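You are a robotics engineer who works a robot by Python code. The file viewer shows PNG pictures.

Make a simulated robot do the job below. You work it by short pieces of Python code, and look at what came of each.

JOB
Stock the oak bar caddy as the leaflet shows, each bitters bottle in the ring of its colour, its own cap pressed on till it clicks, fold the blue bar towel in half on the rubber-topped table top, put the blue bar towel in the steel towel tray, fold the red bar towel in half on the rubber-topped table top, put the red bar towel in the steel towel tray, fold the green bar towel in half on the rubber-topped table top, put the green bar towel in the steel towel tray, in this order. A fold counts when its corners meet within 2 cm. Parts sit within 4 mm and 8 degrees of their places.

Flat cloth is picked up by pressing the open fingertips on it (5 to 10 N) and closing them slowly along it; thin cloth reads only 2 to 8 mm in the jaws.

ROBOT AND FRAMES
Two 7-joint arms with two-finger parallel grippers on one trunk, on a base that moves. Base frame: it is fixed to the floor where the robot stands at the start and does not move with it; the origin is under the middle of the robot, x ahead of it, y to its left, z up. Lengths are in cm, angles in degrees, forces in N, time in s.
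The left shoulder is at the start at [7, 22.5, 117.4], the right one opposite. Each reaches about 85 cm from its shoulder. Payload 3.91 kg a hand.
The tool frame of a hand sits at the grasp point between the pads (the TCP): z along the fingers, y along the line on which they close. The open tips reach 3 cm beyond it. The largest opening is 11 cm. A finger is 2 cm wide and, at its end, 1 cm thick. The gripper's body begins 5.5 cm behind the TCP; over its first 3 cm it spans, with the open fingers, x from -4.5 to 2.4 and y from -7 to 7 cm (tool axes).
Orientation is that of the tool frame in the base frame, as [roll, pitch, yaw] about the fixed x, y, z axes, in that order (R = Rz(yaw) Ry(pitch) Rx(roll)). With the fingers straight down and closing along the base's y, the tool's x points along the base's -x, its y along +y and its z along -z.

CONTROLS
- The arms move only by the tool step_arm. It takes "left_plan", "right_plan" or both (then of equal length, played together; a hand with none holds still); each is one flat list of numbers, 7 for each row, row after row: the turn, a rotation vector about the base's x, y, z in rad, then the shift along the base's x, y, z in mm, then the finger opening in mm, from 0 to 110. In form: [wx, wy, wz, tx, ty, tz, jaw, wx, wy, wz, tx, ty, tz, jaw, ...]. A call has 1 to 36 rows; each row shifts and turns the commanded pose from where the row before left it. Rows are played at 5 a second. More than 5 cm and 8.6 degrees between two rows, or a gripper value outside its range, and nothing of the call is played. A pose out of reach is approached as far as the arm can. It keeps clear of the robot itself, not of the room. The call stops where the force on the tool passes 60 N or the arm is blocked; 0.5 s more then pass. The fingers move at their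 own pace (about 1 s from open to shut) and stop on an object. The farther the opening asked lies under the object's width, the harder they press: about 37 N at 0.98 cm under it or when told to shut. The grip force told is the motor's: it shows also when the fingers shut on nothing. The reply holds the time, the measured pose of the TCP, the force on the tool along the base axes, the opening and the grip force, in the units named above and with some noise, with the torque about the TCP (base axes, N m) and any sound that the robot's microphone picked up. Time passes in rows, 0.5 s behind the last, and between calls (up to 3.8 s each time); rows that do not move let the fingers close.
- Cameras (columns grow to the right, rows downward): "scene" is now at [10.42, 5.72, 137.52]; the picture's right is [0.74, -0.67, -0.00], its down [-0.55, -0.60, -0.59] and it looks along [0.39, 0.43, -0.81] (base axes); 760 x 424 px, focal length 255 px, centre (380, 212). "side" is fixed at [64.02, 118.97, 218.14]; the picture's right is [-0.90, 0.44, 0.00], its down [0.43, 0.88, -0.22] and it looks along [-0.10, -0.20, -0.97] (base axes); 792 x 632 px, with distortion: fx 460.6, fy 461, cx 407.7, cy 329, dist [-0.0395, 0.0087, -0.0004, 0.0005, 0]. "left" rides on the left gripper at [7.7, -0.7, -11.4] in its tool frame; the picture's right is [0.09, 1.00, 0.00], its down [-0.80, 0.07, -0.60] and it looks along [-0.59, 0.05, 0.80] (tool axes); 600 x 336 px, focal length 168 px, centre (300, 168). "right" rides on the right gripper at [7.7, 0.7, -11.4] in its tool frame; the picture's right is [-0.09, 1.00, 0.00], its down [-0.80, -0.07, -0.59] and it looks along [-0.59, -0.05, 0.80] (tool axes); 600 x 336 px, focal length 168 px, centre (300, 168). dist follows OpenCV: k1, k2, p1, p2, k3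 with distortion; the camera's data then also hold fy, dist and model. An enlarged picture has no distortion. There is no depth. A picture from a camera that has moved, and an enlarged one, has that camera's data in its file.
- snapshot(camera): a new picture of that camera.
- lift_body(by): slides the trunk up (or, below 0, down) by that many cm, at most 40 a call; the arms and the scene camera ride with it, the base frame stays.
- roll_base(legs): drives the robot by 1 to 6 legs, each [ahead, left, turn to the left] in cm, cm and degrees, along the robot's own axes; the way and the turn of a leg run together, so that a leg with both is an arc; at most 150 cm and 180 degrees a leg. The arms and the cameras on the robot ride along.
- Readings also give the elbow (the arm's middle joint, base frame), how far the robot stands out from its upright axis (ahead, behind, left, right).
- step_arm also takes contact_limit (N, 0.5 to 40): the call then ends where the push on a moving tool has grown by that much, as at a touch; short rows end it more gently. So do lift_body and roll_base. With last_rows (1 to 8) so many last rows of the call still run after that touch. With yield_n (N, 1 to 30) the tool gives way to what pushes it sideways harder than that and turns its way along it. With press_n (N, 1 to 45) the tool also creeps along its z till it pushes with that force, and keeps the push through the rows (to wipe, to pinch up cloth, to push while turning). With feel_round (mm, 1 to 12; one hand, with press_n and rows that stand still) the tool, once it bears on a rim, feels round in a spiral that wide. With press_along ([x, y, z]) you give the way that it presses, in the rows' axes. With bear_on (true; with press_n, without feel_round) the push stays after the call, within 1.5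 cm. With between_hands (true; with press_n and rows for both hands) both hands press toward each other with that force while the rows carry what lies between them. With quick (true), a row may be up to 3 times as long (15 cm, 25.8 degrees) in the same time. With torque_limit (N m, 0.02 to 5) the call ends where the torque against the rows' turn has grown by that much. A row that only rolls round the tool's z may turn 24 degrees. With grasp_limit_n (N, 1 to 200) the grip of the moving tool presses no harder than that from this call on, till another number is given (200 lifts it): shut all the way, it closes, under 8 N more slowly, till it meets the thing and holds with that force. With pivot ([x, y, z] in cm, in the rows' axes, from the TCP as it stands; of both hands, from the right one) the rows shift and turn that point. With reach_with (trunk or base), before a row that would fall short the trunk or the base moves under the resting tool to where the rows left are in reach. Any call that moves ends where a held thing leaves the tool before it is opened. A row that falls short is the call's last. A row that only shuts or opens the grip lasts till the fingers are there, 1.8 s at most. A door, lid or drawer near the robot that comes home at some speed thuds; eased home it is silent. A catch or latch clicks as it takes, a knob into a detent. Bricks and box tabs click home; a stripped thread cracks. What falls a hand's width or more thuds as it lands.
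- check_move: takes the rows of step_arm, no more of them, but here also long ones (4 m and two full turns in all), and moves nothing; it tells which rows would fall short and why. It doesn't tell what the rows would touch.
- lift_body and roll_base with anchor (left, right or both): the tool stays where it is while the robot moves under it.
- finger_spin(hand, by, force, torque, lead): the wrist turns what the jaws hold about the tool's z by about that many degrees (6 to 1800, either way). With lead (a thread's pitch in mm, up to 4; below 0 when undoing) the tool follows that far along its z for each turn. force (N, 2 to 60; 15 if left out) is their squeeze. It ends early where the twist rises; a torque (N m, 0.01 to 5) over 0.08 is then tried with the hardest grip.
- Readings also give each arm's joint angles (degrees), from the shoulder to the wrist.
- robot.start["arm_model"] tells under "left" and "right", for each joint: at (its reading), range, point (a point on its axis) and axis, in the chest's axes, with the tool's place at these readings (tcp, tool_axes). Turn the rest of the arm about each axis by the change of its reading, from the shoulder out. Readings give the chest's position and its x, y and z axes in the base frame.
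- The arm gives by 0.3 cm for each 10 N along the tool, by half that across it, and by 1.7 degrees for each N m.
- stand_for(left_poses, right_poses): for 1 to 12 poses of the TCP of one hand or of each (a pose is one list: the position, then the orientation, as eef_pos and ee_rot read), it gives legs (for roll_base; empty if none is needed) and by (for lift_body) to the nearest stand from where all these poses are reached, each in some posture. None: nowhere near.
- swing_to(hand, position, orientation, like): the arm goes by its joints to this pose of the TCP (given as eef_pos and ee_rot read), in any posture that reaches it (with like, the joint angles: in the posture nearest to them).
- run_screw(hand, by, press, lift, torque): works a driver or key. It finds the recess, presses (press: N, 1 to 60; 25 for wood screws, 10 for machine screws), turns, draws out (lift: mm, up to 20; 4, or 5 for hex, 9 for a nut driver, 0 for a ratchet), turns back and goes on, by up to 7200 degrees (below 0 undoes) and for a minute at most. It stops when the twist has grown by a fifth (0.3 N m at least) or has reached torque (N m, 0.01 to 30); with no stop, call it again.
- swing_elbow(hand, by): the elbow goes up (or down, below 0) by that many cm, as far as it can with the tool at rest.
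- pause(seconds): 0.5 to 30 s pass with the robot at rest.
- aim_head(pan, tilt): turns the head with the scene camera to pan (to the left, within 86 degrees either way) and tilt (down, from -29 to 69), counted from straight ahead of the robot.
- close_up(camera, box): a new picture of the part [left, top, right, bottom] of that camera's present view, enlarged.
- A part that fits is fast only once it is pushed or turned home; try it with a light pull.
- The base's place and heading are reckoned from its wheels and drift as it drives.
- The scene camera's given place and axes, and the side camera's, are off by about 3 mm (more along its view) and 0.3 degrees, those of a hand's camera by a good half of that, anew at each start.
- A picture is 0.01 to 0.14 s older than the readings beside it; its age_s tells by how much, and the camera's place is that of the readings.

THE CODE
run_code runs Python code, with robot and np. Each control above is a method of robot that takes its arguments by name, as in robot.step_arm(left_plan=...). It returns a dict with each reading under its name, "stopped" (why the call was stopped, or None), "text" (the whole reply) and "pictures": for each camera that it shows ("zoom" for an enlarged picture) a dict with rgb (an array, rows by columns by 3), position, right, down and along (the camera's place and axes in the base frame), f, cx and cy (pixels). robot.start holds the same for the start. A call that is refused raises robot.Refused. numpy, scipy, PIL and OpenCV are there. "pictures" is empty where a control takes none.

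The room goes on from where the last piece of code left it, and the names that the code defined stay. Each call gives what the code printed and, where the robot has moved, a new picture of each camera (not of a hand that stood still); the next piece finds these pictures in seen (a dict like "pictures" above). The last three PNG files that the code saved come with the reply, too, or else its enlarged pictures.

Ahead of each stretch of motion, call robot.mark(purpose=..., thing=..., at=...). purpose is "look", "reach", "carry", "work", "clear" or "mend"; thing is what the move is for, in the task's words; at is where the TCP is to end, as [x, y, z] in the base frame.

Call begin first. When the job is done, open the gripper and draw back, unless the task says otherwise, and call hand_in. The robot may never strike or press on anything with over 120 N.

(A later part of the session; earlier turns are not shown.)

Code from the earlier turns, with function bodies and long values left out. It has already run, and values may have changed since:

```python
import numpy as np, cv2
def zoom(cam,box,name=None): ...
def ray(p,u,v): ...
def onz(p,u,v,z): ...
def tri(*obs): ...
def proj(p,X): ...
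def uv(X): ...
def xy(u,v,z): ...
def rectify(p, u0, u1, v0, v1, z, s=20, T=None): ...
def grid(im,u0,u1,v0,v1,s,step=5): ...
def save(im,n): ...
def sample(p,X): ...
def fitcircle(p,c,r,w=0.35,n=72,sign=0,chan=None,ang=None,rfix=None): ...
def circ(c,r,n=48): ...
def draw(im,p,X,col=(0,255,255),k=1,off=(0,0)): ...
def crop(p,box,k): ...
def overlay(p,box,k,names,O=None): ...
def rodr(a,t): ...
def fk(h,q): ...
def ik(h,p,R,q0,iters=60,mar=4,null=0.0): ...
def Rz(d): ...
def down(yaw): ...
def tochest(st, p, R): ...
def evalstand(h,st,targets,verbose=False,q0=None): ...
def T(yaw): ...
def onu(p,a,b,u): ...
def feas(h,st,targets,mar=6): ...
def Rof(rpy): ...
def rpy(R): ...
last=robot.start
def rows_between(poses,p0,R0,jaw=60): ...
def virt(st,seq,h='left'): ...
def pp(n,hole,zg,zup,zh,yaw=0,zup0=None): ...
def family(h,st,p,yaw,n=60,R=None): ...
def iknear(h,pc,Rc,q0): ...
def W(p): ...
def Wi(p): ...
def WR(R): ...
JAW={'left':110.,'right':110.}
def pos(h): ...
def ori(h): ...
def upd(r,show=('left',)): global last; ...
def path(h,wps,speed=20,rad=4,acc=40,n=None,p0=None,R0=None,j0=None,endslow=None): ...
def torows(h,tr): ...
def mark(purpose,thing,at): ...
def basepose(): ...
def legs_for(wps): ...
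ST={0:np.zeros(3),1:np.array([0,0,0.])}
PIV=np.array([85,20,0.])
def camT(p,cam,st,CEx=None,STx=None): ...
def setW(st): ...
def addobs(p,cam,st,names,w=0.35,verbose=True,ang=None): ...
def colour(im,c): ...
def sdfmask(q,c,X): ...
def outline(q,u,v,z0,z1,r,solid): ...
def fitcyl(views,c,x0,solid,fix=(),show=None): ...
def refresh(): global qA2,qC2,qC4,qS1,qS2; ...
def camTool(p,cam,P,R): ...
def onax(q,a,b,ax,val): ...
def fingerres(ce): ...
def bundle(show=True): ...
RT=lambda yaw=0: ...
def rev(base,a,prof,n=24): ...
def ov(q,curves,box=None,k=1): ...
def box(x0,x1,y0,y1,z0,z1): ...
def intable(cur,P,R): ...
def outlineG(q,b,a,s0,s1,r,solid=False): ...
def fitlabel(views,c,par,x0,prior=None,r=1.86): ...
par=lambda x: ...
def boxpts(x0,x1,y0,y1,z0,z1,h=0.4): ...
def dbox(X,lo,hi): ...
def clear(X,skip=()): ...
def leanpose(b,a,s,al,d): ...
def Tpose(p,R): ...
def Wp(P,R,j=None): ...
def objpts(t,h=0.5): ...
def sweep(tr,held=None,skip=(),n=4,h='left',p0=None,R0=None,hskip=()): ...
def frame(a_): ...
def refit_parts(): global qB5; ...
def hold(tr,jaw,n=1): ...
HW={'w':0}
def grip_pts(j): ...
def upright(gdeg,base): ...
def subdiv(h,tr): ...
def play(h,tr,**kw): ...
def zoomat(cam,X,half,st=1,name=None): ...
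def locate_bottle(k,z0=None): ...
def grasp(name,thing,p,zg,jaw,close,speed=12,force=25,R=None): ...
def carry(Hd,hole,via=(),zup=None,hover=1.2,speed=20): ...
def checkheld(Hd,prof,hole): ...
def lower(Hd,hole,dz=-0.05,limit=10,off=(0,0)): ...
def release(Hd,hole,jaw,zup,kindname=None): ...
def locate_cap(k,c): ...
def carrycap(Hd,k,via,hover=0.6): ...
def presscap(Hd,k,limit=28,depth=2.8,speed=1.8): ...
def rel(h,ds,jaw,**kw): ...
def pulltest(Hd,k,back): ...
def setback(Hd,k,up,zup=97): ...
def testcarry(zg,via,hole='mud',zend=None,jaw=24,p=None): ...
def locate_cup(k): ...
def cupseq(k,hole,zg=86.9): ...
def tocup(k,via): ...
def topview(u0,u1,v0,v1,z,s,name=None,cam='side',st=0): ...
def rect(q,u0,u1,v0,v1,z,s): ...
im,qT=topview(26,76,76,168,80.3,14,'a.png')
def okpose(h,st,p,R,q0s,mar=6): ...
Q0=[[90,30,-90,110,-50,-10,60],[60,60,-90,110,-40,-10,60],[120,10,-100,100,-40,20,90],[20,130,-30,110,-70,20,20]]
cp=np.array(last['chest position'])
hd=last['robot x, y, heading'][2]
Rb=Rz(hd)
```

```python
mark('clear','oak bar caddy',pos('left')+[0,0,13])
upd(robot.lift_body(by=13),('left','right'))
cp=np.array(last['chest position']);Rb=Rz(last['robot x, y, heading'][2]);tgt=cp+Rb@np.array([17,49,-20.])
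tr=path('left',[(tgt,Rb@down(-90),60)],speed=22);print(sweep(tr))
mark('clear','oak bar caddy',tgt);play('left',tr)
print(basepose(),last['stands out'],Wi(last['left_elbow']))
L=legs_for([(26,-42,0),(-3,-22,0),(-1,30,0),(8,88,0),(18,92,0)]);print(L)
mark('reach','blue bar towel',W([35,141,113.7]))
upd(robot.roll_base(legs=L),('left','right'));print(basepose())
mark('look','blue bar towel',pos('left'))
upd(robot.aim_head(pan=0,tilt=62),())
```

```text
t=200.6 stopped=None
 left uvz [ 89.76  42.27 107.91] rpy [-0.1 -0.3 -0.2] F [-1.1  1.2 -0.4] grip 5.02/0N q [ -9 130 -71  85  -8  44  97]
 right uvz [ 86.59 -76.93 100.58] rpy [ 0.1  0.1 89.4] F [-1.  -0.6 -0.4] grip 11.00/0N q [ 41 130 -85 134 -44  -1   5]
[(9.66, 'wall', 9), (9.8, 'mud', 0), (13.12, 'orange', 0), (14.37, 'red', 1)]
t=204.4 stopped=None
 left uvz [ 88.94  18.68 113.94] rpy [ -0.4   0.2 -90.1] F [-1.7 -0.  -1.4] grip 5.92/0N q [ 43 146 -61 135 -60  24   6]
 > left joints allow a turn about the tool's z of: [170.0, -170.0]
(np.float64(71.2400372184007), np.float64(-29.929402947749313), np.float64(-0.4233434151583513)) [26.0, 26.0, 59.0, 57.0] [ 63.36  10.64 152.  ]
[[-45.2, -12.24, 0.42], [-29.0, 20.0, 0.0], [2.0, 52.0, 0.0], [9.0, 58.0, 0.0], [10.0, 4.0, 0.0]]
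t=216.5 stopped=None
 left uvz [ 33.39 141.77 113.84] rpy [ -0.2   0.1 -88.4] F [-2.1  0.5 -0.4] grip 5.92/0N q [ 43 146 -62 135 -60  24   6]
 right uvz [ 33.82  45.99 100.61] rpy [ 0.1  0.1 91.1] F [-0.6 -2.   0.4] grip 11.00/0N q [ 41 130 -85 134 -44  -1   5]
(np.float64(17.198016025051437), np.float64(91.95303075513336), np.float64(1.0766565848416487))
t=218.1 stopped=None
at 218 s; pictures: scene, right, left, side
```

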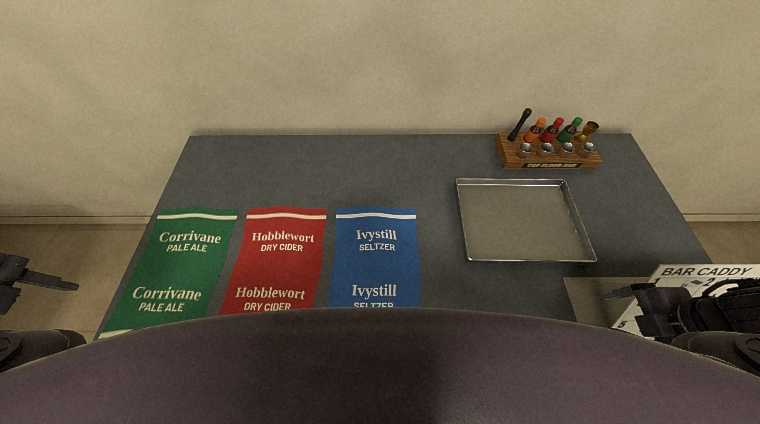

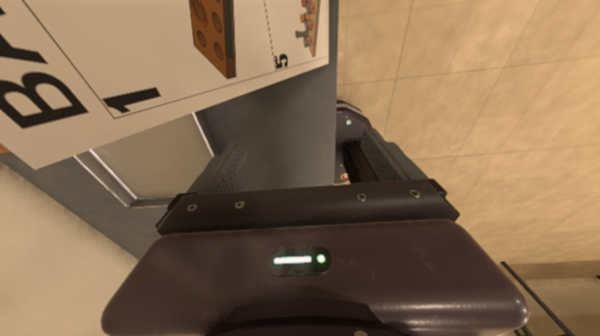

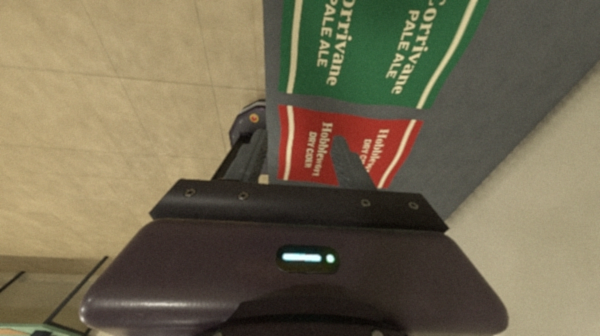

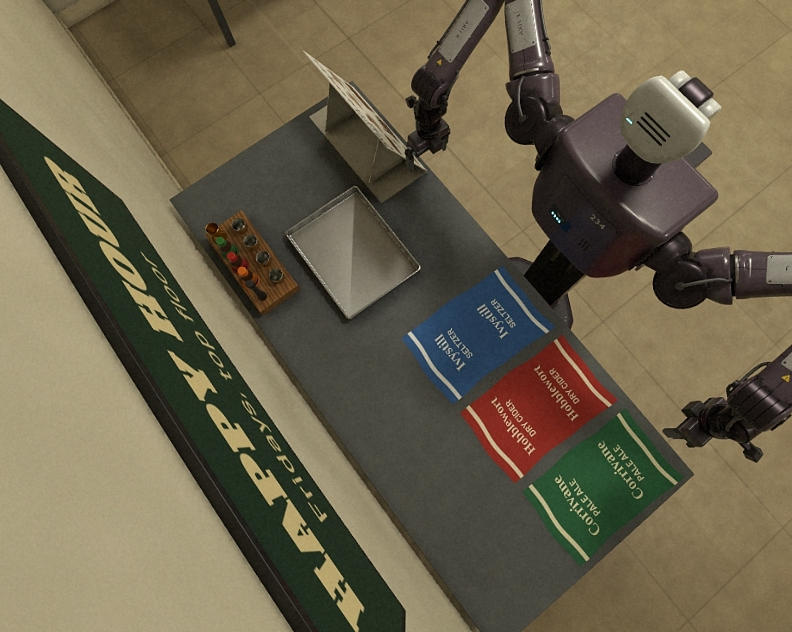

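```python
ZC=80.3
def feat(im):
    g=im.astype(np.float32).min(2) if False else cv2.cvtColor(im,cv2.COLOR_RGB2GRAY).astype(np.float32)
    g=np.log(g+15);return cv2.GaussianBlur(g,(0,0),1.5)-cv2.GaussianBlur(g,(0,0),10)
def match(qa,qb,box,z=ZC,s=12,pad=4):
    """shift (du,dv) of the content of qb against qa in this patch"""
    u0,u1,v0,v1=box;A=feat(rect(qa,u0-pad,u1+pad,v0-pad,v1+pad,z,s));B=feat(rect(qb,u0-1,u1+1,v0-1,v1+1,z,s))[s:-s,s:-s]
    m=cv2.matchTemplate(A,B,cv2.TM_CCOEFF_NORMED);iy,ix=np.unravel_index(m.argmax(),m.shape)
    if not(0<iy<m.shape[0]-1 and 0<ix<m.shape[1]-1): return np.zeros(2),0
    dy=0.5*(m[iy-1,ix]-m[iy+1,ix])/(m[iy-1,ix]-2*m[iy,ix]+m[iy+1,ix]);dx=0.5*(m[iy,ix-1]-m[iy,ix+1])/(m[iy,ix-1]-2*m[iy,ix]+m[iy,ix+1])
    return np.array([(iy+dy)/s-pad,(ix+dx)/s-pad]),float(m.max())
def fitstand(st,pairs):
    # pairs: (true point, point as seen with the present ST[st])
    A=np.array([p[0][:2] for p in pairs]);B=np.array([p[1][:2] for p in pairs]);ca,cb=A.mean(0),B.mean(0)
    a,b=A-ca,B-cb;th=np.degrees(np.arctan2((b[:,0]*a[:,1]-b[:,1]*a[:,0]).sum(),(a*b).sum()));R=Rz(th)[:2,:2]
    s=ST[st];t=R@(PIV[:2]+s[:2]-cb)+ca-PIV[:2];ST[st]=np.r_[t,s[2]+th]
    print('stand',st,ST[st],'residuals',np.round(np.linalg.norm(b@R.T-a,axis=1),2));setW(st)
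ST[2]=ST[1].copy()
zs=zoom('scene',[120,195,440,315]);zl=zoom('left',[265,0,500,190])
patches=[(56,64,86,99),(56,64,110,131),(56,64,139,159),(65,73,77,86),(65,73,101,112),(65,73,130,140),(65,73,157,163),(42,48,86,99),(42,48,112,130)]
for it in range(2):
    qs=camT(zs,'scene',2);pairs=[]
    for b in patches:
        d,c=match(qT,qs,b);ctr=np.array([(b[0]+b[1])/2,(b[2]+b[3])/2])
        if c>0.6: pairs.append((ctr,ctr+d))
        if it: print(b,d.round(2),round(c,2))
    fitstand(2,pairs)
ql=camT(zl,'left',2)
for b in [(40,48,139,152),(56,64,139,159),(29,37,130,141),(65,73,130,140)]: print('left',b,match(qT,ql,b))
print(basepose())
```

```text
stand 2 [ 0.11 -4.14 -2.32] residuals [0.14 0.13 0.13 0.21 0.17 0.2  1.12 0.15 0.13]
(56, 64, 86, 99) [-0.08 -0.15] 0.98
(56, 64, 110, 131) [-0.07 -0.15] 0.98
(56, 64, 139, 159) [-0.03 -0.15] 0.97
(65, 73, 77, 86) [-0.06 -0.18] 0.98
(65, 73, 101, 112) [-0.04 -0.14] 0.97
(65, 73, 130, 140) [-0.   -0.14] 0.98
(65, 73, 157, 163) [ 0.   -0.13] 0.98
(42, 48, 86, 99) [-0.1  -0.14] 0.98
(42, 48, 112, 130) [-0.07 -0.13] 0.97
stand 2 [ 0.26 -3.97 -2.26] residuals [0.01 0.02 0.01 0.03 0.03 0.03 0.02 0.03 0.02]
left (40, 48, 139, 152) (array([-0.08,  0.27]), 0.9342809915542603)
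left (56, 64, 139, 159) (array([-0.12,  0.27]), 0.7196791172027588)
left (29, 37, 130, 141) (array([-0.05,  0.26]), 0.9342458844184875)
left (65, 73, 130, 140) (array([-0.09,  0.3 ]), 0.921066164970398)
(np.float64(19.00397177085373), np.float64(90.87272690985498), np.float64(-0.5627652376113677))
at 218 s; pictures: 413_zoom.png, 414_zoom.png
```

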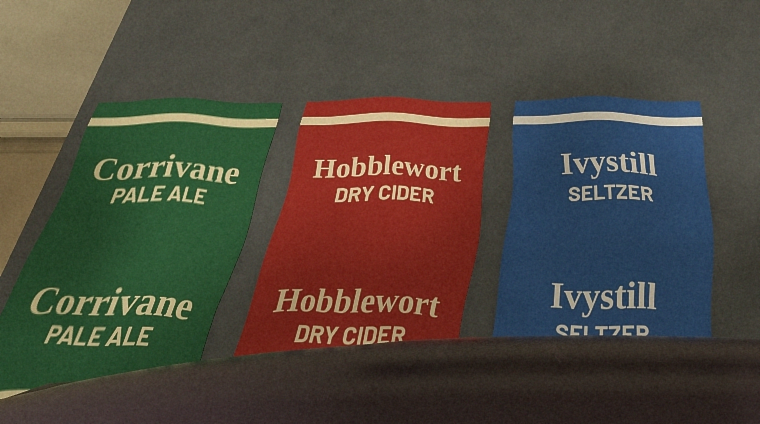

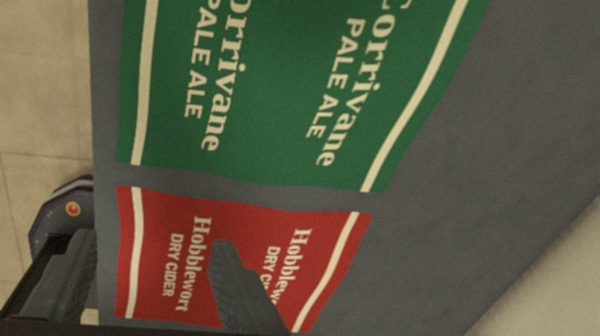

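```python
ST[2][:2]+=[0.04,-0.14];setW(2);CUR={'st':2}
def tmask(im,c):
    f=cv2.GaussianBlur(im.astype(np.float32),(0,0),1.2);R,G,B=f[...,0],f[...,1],f[...,2];S=R+G+B+1
    m={'blue':(B-R)/S>0.1,'red':(R-G)/S>0.2,'green':(G-R)/S>0.1}[c];return m
def corners(q,c,box,z=ZC,s=16):
    u0,u1,v0,v1=box;im=rect(q,*box,z,s);m=tmask(im,c).astype(np.uint8)
    m=cv2.morphologyEx(m,cv2.MORPH_OPEN,np.ones((3,3)));yy,xx=np.nonzero(m);P=np.stack([u1-yy/s,v1-xx/s],1)
    return {n:P[np.argmax(P@d)] for n,d in (('FL',[1,1]),('FR',[1,-1]),('NL',[-1,1]),('NR',[-1,-1]))},P
def midline(c,v0,v1,q=None,inset=2.3):
    C,P=corners(q or qT,c,(28.5,75,v0,v1));print({k:v.round(2).tolist() for k,v in C.items()})
    mL,mR=(C['FL']+C['NL'])/2,(C['FR']+C['NR'])/2;ax=(C['FL']-C['NL'])+(C['FR']-C['NR']);ax/=np.linalg.norm(ax)
    ctr=(mL+mR)/2;n=np.array([-ax[1],ax[0]]);sel=np.abs((P-ctr)@ax)<3;w=(P[sel]-ctr)@n
    return {'left':ctr+n*(w.max()-inset),'right':ctr+n*(w.min()+inset),'ax':np.r_[ax,0],'yaw':np.degrees(np.arctan2(ax[1],ax[0])),'C':C,'ctr':ctr}
TB=midline('blue',77.5,107);print(TB)
HS=('left','right')
def HR(h,yaw=0): return down((-90 if h=='left' else 90)+yaw)
def path2(wL,wR,**kw):
    a=path('left',wL,**kw);b=path('right',wR,**kw);n=max(len(a),len(b))
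    return path('left',wL,n=n,**kw),path('right',wR,n=n,**kw)
def play2(trL,trR,check=True,**kw):
    rl,rr=torows('left',trL),torows('right',trR)
    if check:
        c=robot.check_move(left_plan=rl,right_plan=rr)
        if 'every row is in reach' not in c['text']: print('NOT PLAYED:',c['text']);raise RuntimeError('reach')
    r=robot.step_arm(left_plan=rl,right_plan=rr,**kw);JAW['left']=trL[-1][2];JAW['right']=trR[-1][2]
    return upd(r,HS)
HW['w']=0
w={h:[Wp(np.r_[TB[h],87.5]+([-3,4,5] if h=='left' else [-3,-4,4]),HR(h,TB['yaw']),60),Wp(np.r_[TB[h],86],HR(h,TB['yaw']),60)] for h in HS}
trL,trR=path2(w['left'],w['right'],speed=21,acc=30,rad=8);print(len(trL),sweep(trR,h='right'))
fut={h:[Wp(np.r_[TB[h]+d[:2],d[2]],HR(h,TB['yaw']),60) for d in np.array([[0,0,83],[0,0,95],[0,0,107],[10,0,93],[20,0,84]])] for h in HS}
print(robot.check_move(left_plan=torows('left',trL+fut['left']),right_plan=torows('right',trR+fut['right']))['text'])
```

```text
{'FL': [71.12, 104.69], 'FR': [70.94, 79.94], 'NL': [31.25, 105.81], 'NR': [31.12, 80.81]}
{'left': array([ 51.35, 102.58]), 'right': array([50.83, 81.71]), 'ax': array([ 1.  , -0.03,  0.  ]), 'yaw': np.float64(-1.4377098951038358), 'C': {'FL': array([ 71.12, 104.69]), 'FR': array([70.94, 79.94]), 'NL': array([ 31.25, 105.81]), 'NR': array([31.12, 80.81])}, 'ctr': array([51.11, 92.81])}
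16 [(1.92, 'leaflet', 0), (2.9, 'table', 15), (8.64, 'tray', 9), (42.29, 'caddy', 7)]
left hand would fall short: row 5, 6, 7, 8, 9, 10, 11, 12 (row 5: joint 4, 5 at its end (1 is at the shoulder); short by 2.4 cm and 0.0 degrees; another posture of the arm reaches the last pose; with reach_with the robot looks for a place from which the rows are in reach)
at 218 s; pictures: scene, side
```

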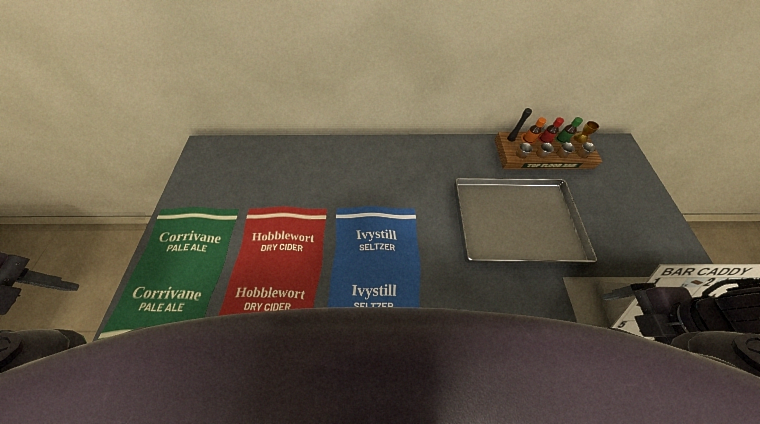

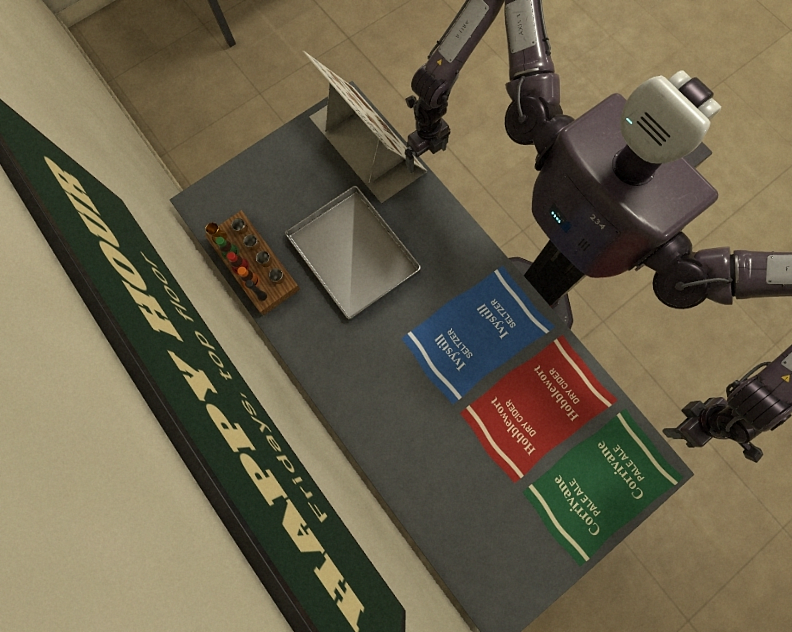

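```python
yw=TB['yaw']
w={'left':[Wp(np.array([55,126,99.]),HR('left',yw),60),Wp(np.r_[TB['left'],90],HR('left',yw),60),Wp(np.r_[TB['left'],86],HR('left',yw),60)],
   'right':[Wp(np.array([41,53,99.]),HR('right',yw),80),Wp(np.array([54,64,95.]),HR('right',yw),60),Wp(np.r_[TB['right'],90],HR('right',yw),60),Wp(np.r_[TB['right'],86],HR('right',yw),60)]}
trL,trR=path2(w['left'],w['right'],speed=21,acc=30,rad=10);print(len(trL),sweep(trR,h='right'))
t=robot.check_move(left_plan=torows('left',trL+fut['left']),right_plan=torows('right',trR+fut['right']))['text'];print(t)
assert 'every row' in t
mark('reach','blue bar towel',W(np.r_[TB['left'],83.2]))
play2(trL,trR)
```

```text
17 [(1.89, 'leaflet', 0), (2.9, 'table', 16), (8.08, 'tray', 10), (34.74, 'caddy', 8)]
every row is in reach
t=221.8 stopped=None
 left uvz [ 51.39 102.61  85.91] rpy [  0.   -0.1 -91.6] F [ 0.6  0.8 -0.2] grip 5.92/0N q [  64   37 -104  109  -67  -30   68]
 right uvz [50.94 81.76 85.98] rpy [ 0.   0.  88.4] F [-0.5 -0.8  0.4] grip 6.16/0N q [  67   31 -108  108  -67  -28   76]
 > left joints allow a turn about the tool's z of: [260.0, -110.0]
 > right joints allow a turn about the tool's z of: [100.0, -260.0]
at 222 s; pictures: scene, right, left, side
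```

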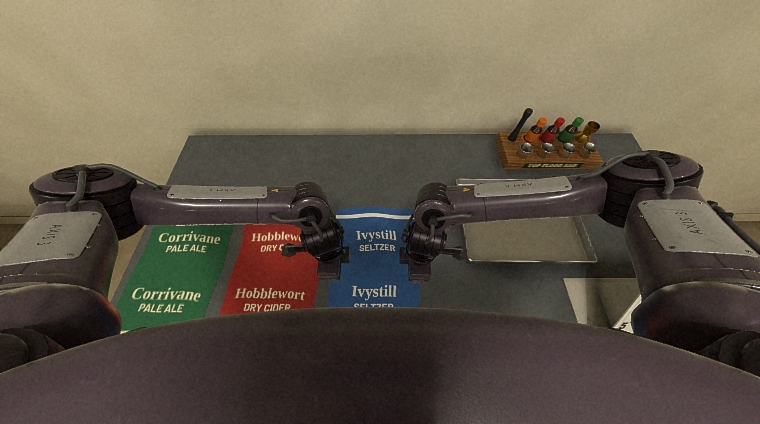

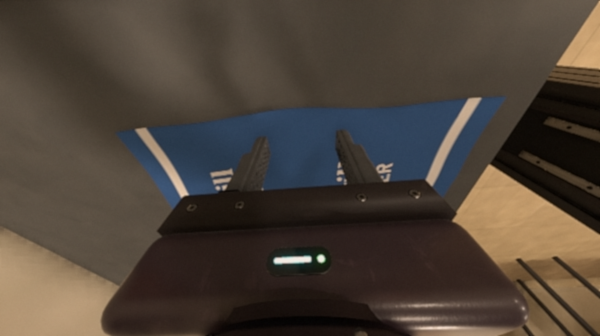

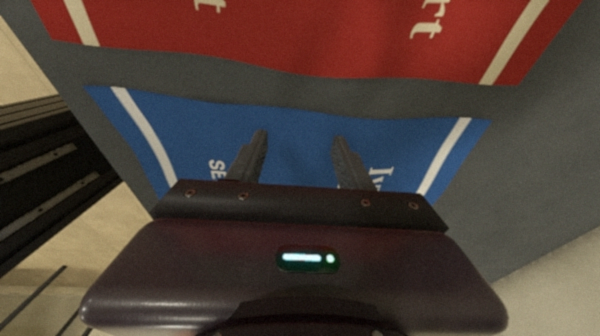

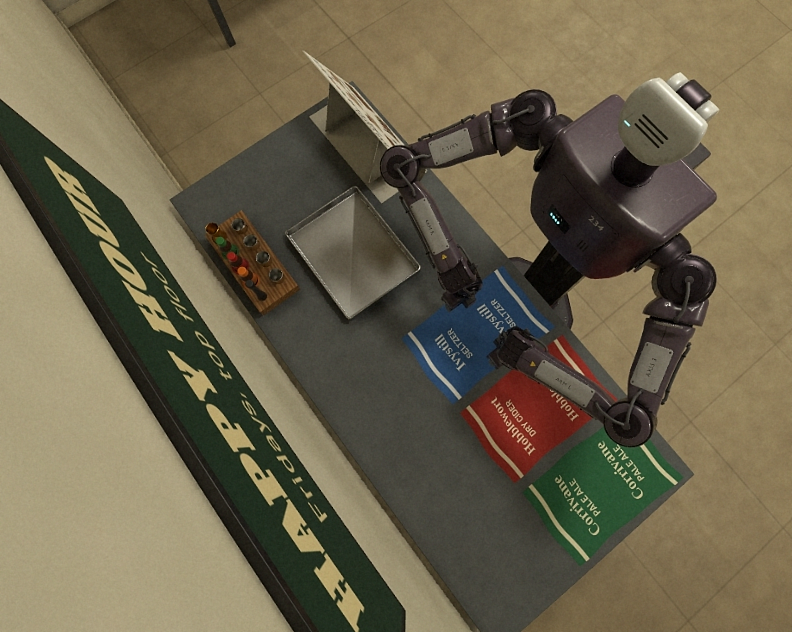

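```python
def handcorners(h,c,box):
    zs_=[zoom(h,[40,60,300,206]),zoom(h,[290,60,550,206])];P=[]
    for z in zs_:
        q=camT(z,h,CUR['st']);m=tmask(z['rgb'],c);m=cv2.morphologyEx(m.astype(np.uint8),cv2.MORPH_OPEN,np.ones((2,2)));yy,xx=np.nonzero(m)
        d=((xx[:,None]-q['cx'])/q['f'])*q['right']+((yy[:,None]-q['cy'])/q['f'])*q['down']+q['along'];X=q['position']+d*((ZC-q['position'][2])/d[:,2:])
        P.append(X[(X[:,0]>box[0])&(X[:,0]<box[1])&(X[:,1]>box[2])&(X[:,1]<box[3])][:,:2])
    P=np.concatenate(P);sg=1 if h=='left' else -1
    return P[np.argmax(P@[1,sg])],P[np.argmax(P@[-1,sg])]
def centrecheck(T,c,box):
    out={}
    for h in HS:
        F,N=handcorners(h,c,box);k='L' if h=='left' else 'R';d=((F+N)/2-(T['C']['F'+k]+T['C']['N'+k])/2)
        print(h,'far',F.round(2),'near',N.round(2),'mid shift',d.round(2));out[h]=d
    return out
dd=centrecheck(TB,'blue',(28,75,77,107))
qr=camT(zoom('right',[100,80,520,210],'a.png'),'right',2);ql=camT(zoom('left',[60,70,520,200],'b.png'),'left',2)
print('right',match(qT,qr,(64,73,77,85)),match(qT,qr,(29,37,78,85)));print('left',match(qT,ql,(64,73,100,107)),match(qT,ql,(29,37,100,107)))
```

```text
left far [ 71.19 104.83] near [ 31.3 105.8] mid shift [0.06 0.07]
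right far [70.93 79.63] near [30.6  80.46] mid shift [-0.27 -0.33]
right (array([ 0.07, -0.28]), 0.7426405549049377) (array([-0.26, -0.45]), 0.730465292930603)
left (array([-0.01,  0.12]), 0.843702495098114) (array([0.19, 0.08]), 0.8041151762008667)
at 222 s; pictures: a.png, b.png
```

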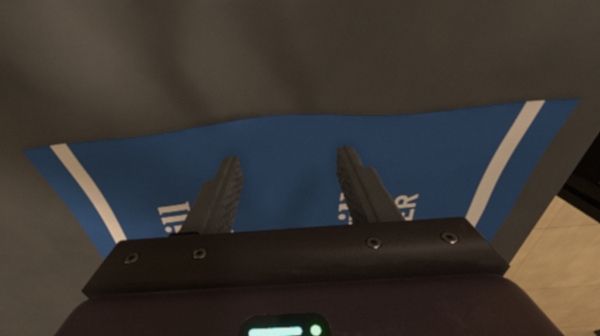

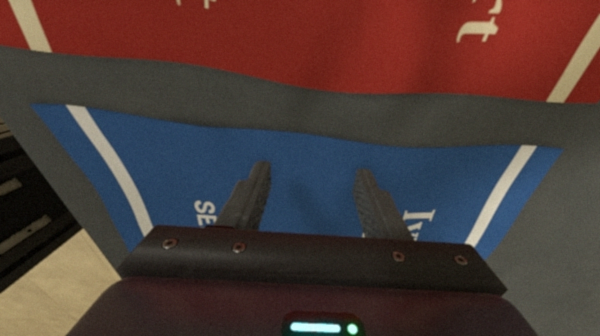

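```python
def rows_rel(ds,jaws):
    rows=[]
    for d,j in zip(ds,jaws): rows+=[0.,0.,0.]+[float(x) for x in WR(np.array(d,float))*10]+[float(j)]
    return rows
def rel2(dL,dR,jaws,**kw):
    r=robot.step_arm(left_plan=rows_rel(dL,jaws),right_plan=rows_rel(dR,jaws),**kw);JAW['left']=JAW['right']=float(jaws[-1]);return upd(r,HS)
tp={'left':TB['left']+[0.06,0],'right':TB['right']+[-0.08,-0.1]}
trL,trR=path2(*[[Wp(np.r_[tp[h],83.6],HR(h,yw),60)] for h in HS],speed=6,acc=15)
mark('reach','blue bar towel',W(np.r_[tp['left'],83.2]));play2(trL,trR)
jaws=[60]*3+list(range(55,9,-5))+[0,0]
mark('work','blue bar towel',W(np.r_[tp['left'],83.2]))
r=rel2([[0,0,0]]*len(jaws),[[0,0,0]]*len(jaws),jaws,press_n=7,grasp_limit_n=200)
zoom('left',[200,70,400,182],'a.png');zoom('right',[200,70,400,182],'b.png');zoom('scene',[300,195,460,315],'c.png');
```

```text
t=223.0 stopped=None
 left uvz [ 51.43 102.61  83.66] rpy [  0.   -0.1 -91.6] F [-1.1  0.2 -0.4] grip 5.92/0N q [  61   36 -105  106  -64  -31   64]
 right uvz [50.7  81.62 83.58] rpy [ 0.1  0.  88.4] F [-0.1 -0.9 -1.5] grip 6.16/0N q [  64   30 -109  105  -63  -30   72]
 > left joints allow a turn about the tool's z of: [250.0, -120.0]
 > right joints allow a turn about the tool's z of: [110.0, -260.0]
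t=230.6 stopped=stopped in row 7 (right hand): the held thing left the tool; the commanded pose is now the measured one
 left uvz [ 51.47 102.59  83.18] rpy [  0.    0.2 -91.5] F [-0.1  1.5  0.7] grip 4.03/0N q [  61   36 -105  105  -63  -31   64]
 right uvz [50.73 81.71 83.2 ] rpy [ 0.1 -0.1 88.8] F [-1.1 -1.4  1.3] grip 4.05/0N q [  64   30 -109  104  -63  -30   71]
 > left joints allow a turn about the tool's z of: [250.0, -120.0]
 > right joints allow a turn about the tool's z of: [110.0, -260.0]
 > stopped in row 7 (right hand): the held thing left the tool; the commanded pose is now the measured one
at 231 s; pictures: scene, right, left, side, a.png, b.png, c.png
```

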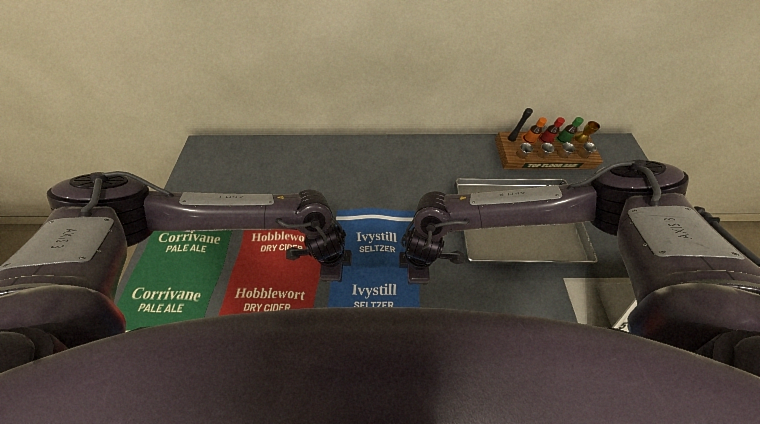

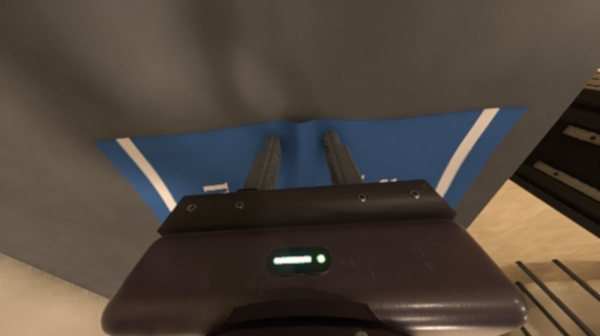

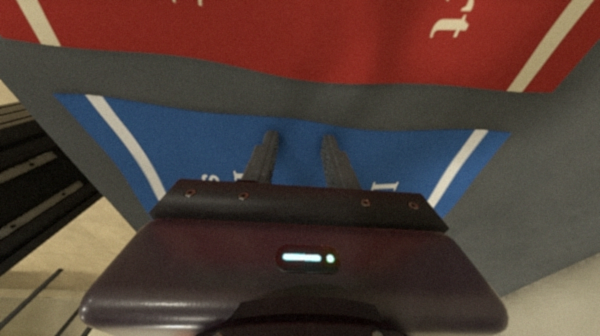

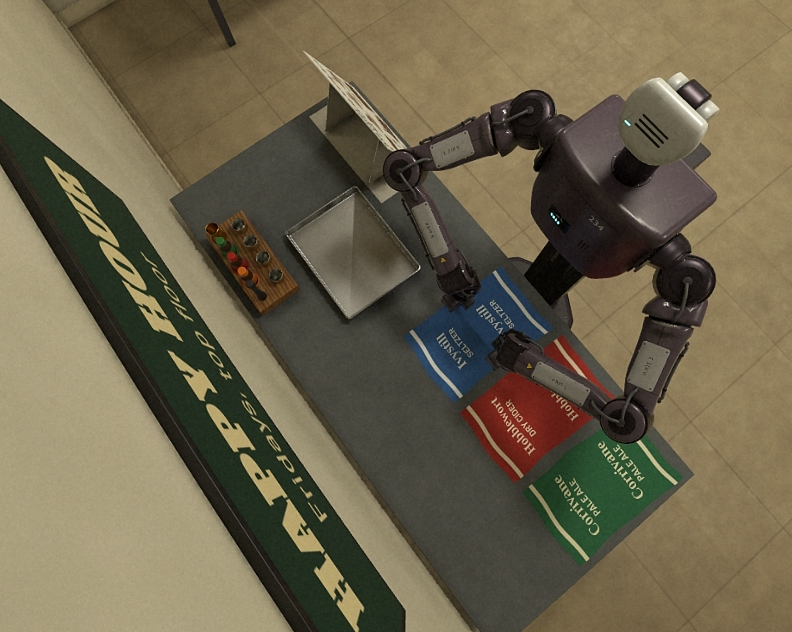

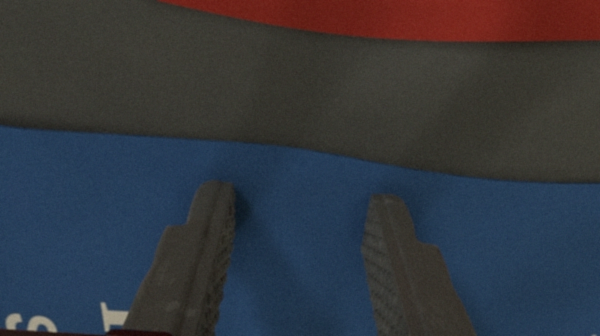

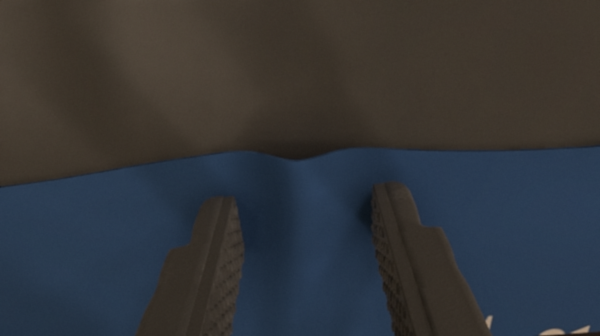

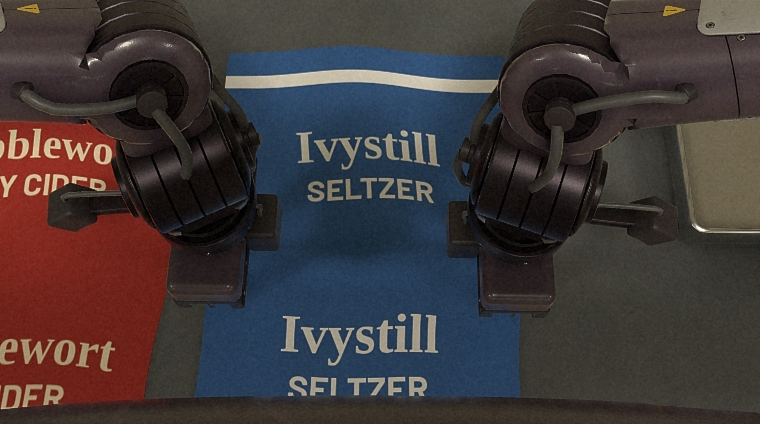

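```python
jaws=[40,40,40,0,0]
r=rel2([[0,0,0]]*len(jaws),[[0,0,0]]*len(jaws),jaws,press_n=7,grasp_limit_n=30)
def bright(p,name,k=2.0): save(np.clip(p['rgb']*k,0,255).astype(np.uint8),name)
def look2(box=[200,70,400,182]):
    a=zoom('left',box);b=zoom('right',box);save(np.clip(np.hstack([a['rgb'],b['rgb']])*2.0,0,255).astype(np.uint8),'a.png')
look2()
im,q=topview(26,76,74,112,80.3,14,'b.png')
```

```text
t=233.2 stopped=None
 left uvz [ 51.47 102.53  83.15] rpy [  0.1   0.1 -91.5] F [-0.7 -0.4  7.5] grip 0.24/37N q [  60   36 -105  104  -63  -31   64]
 right uvz [50.75 81.74 83.17] rpy [-0.1 -0.4 88.7] F [-0.8 -0.4  8.2] grip 0.24/37N q [  64   30 -109  104  -62  -30   71]
 > left joints allow a turn about the tool's z of: [250.0, -120.0]
 > right joints allow a turn about the tool's z of: [110.0, -260.0]
at 233 s; pictures: scene, right, left, side, a.png, b.png
```

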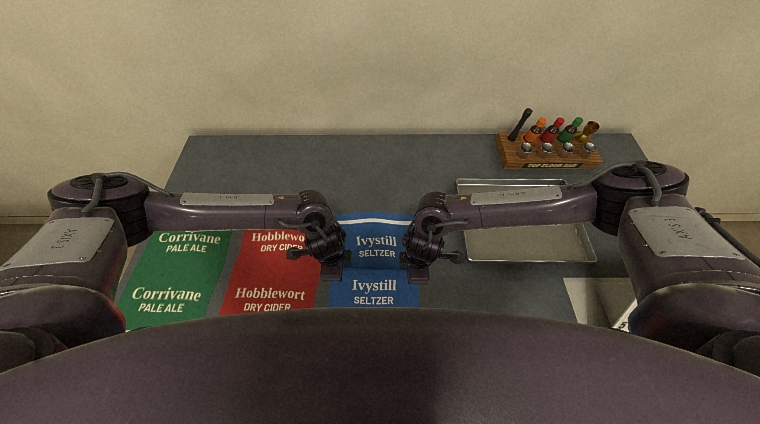

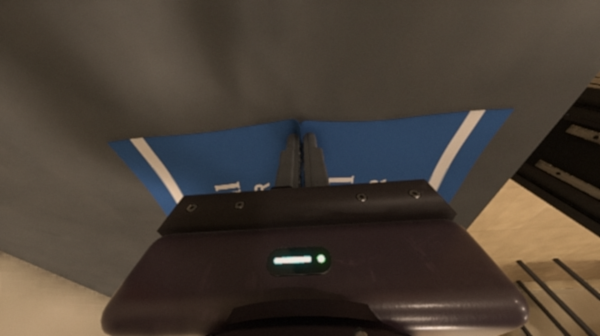

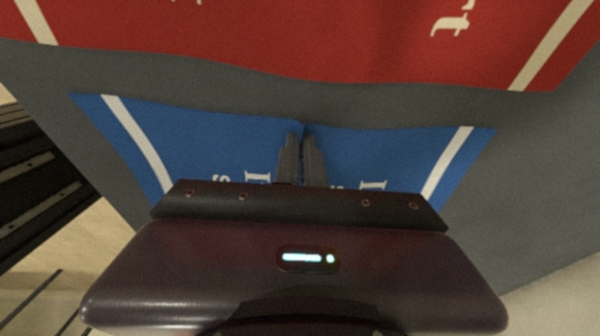

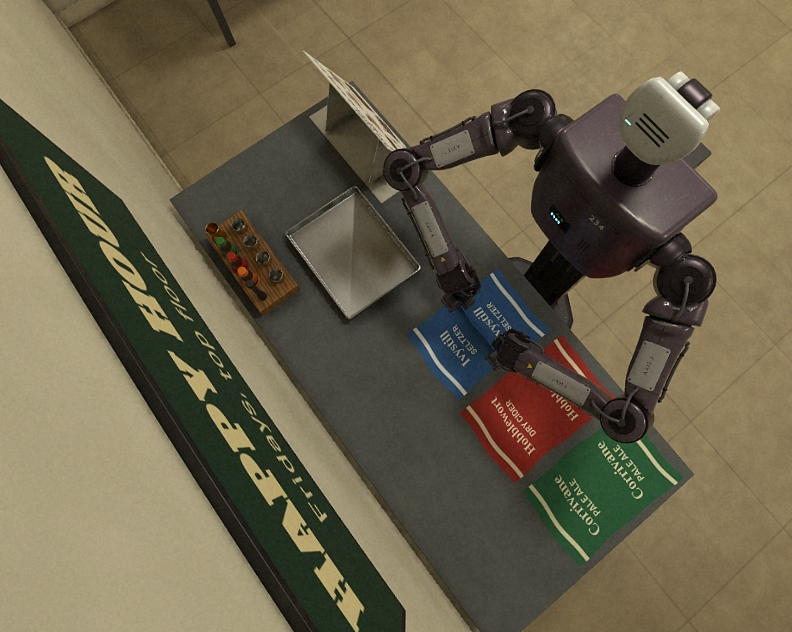

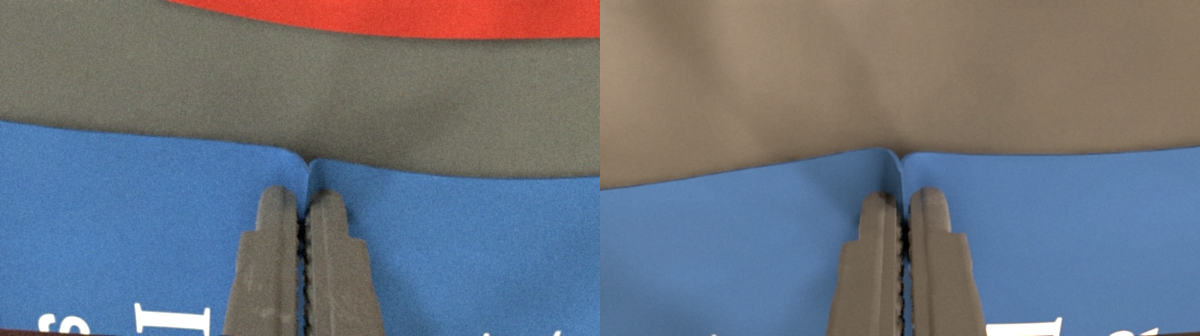

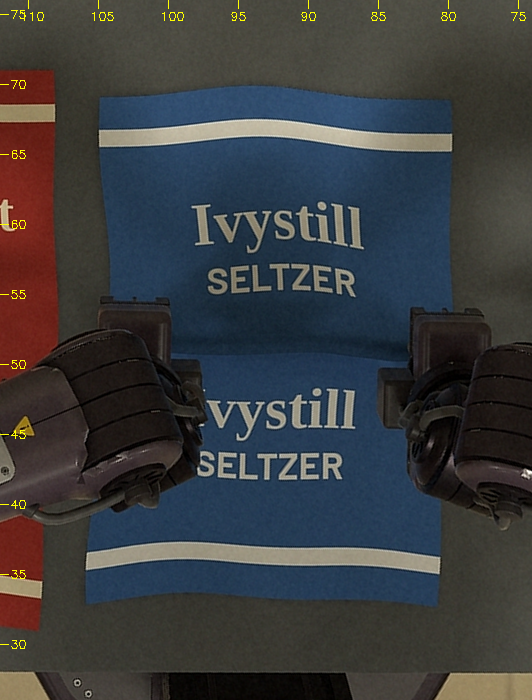

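```python
def cur(h): return Tpose(pos(h),ori(h))
P0={h:cur(h)[0] for h in HS}
trL,trR=path2(*[[Wp(P0[h]+[0,0,20.2],HR(h,yw),0)] for h in HS],speed=12,acc=20)
mark('work','blue bar towel',W(P0['left']+[0,0,20]));play2(trL,trR,grasp_limit_n=200)
look2([170,40,430,186]);zoom('side',[400,270,560,400],'b.png');zoom('scene',[300,195,460,315],'c.png');
```

```text
t=236.1 stopped=None
 left uvz [ 51.47 102.6  102.98] rpy [  0.    0.2 -91.5] F [-1.3  1.  -1.3] grip 0.24/37N q [ 102   37 -112  132  -72   -3   92]
 right uvz [ 50.77  81.71 103.  ] rpy [ 0.   0.1 88.8] F [-0.8  0.3 -0.8] grip 0.24/37N q [ 103   30 -113  130  -70   -2   99]
 > left joints allow a turn about the tool's z of: [270.0, -80.0]
 > right joints allow a turn about the tool's z of: [70.0, -280.0]
at 237 s; pictures: scene, right, left, side, a.png, b.png, c.png
```

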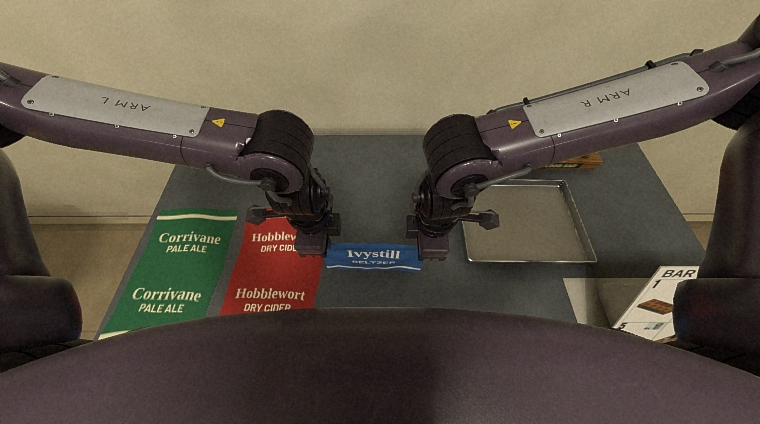

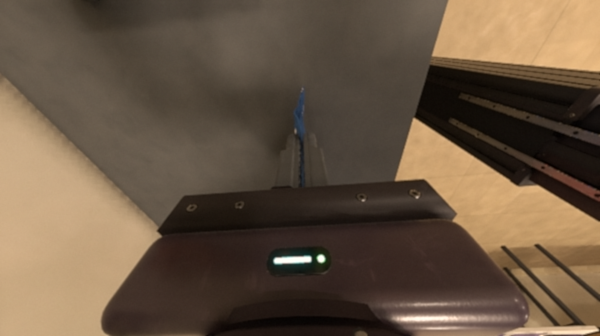

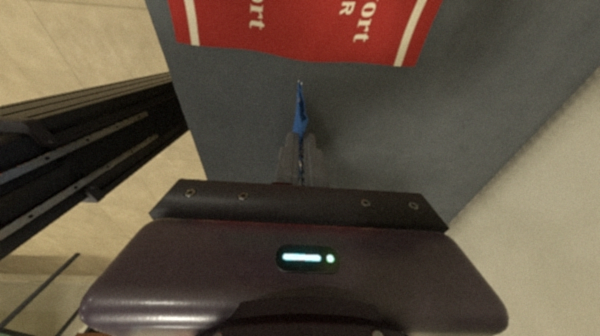

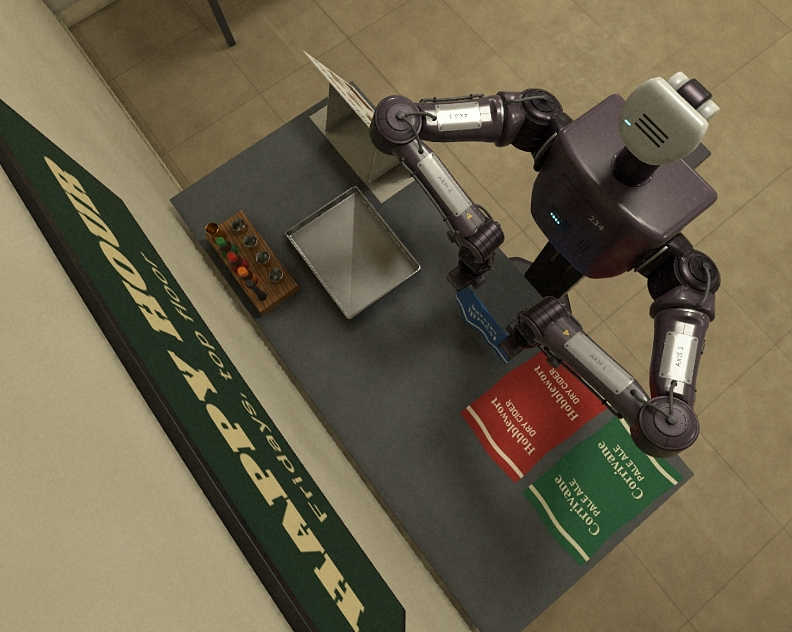

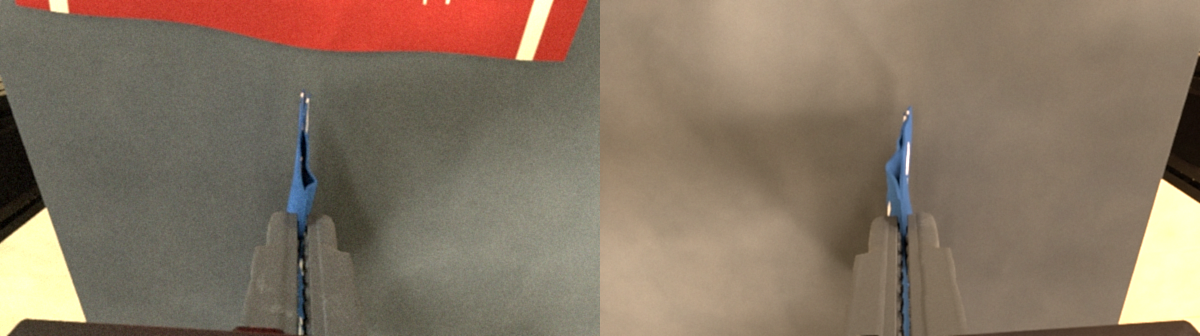

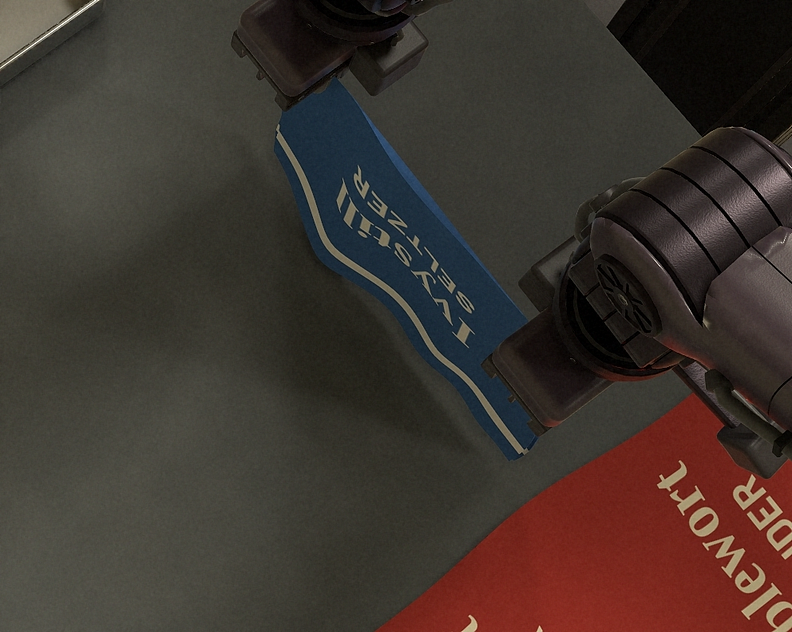

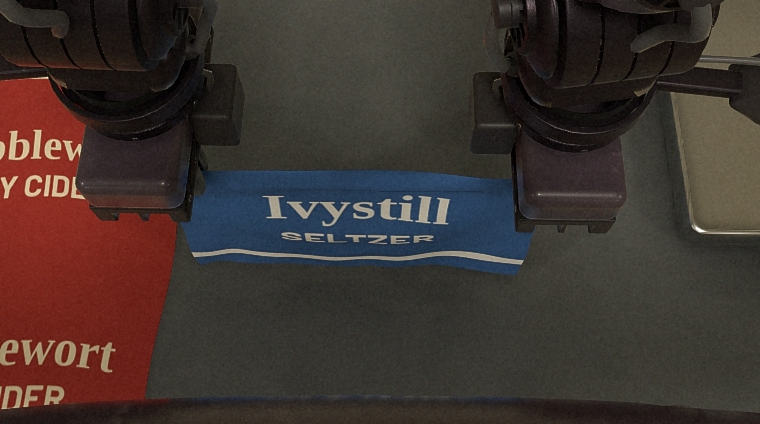

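```python
def laypath(P0,ax,yw,zend,L=21.0,lead=3.0,speed=10):
    w={}
    for h in HS:
        p=P0[h];H=p[2]-zend
        pts=[(lead,0.3),(lead+0.24*(L-lead),-0.2*H),(lead+0.62*(L-lead),-0.59*H),(lead+0.9*(L-lead),-0.89*H),(L,-H)]
        w[h]=[Wp(p+ax*d+[0,0,dz],HR(h,yw),0) for d,dz in pts]
    return path2(w['left'],w['right'],speed=speed,acc=14,rad=3)
P0={h:cur(h)[0] for h in HS}
trL,trR=laypath(P0,TB['ax'],yw,84.3,L=20.5)
mark('work','blue bar towel',trL[-1][0]);play2(trL,trR)
look2([60,40,540,240]);im,q=topview(44,80,74,112,80.5,20,'b.png');zoom('scene',[300,170,460,290],'c.png');
```

```text
t=241.8 stopped=None
 left uvz [ 71.96 102.06  84.33] rpy [  0.    0.1 -91.5] F [-1.5  0.9  0.3] grip 0.24/37N q [  80   14 -124   66  -53    5   55]
 right uvz [71.27 81.23 84.28] rpy [ 0.1  0.1 88.3] F [-0.1 -0.5  0.4] grip 0.24/37N q [  81   11 -126   66  -52    6   61]
 > left joints allow a turn about the tool's z of: [240.0, -280.0]
 > right joints allow a turn about the tool's z of: [270.0, -240.0]
at 242 s; pictures: scene, right, left, side, a.png, b.png, c.png
```

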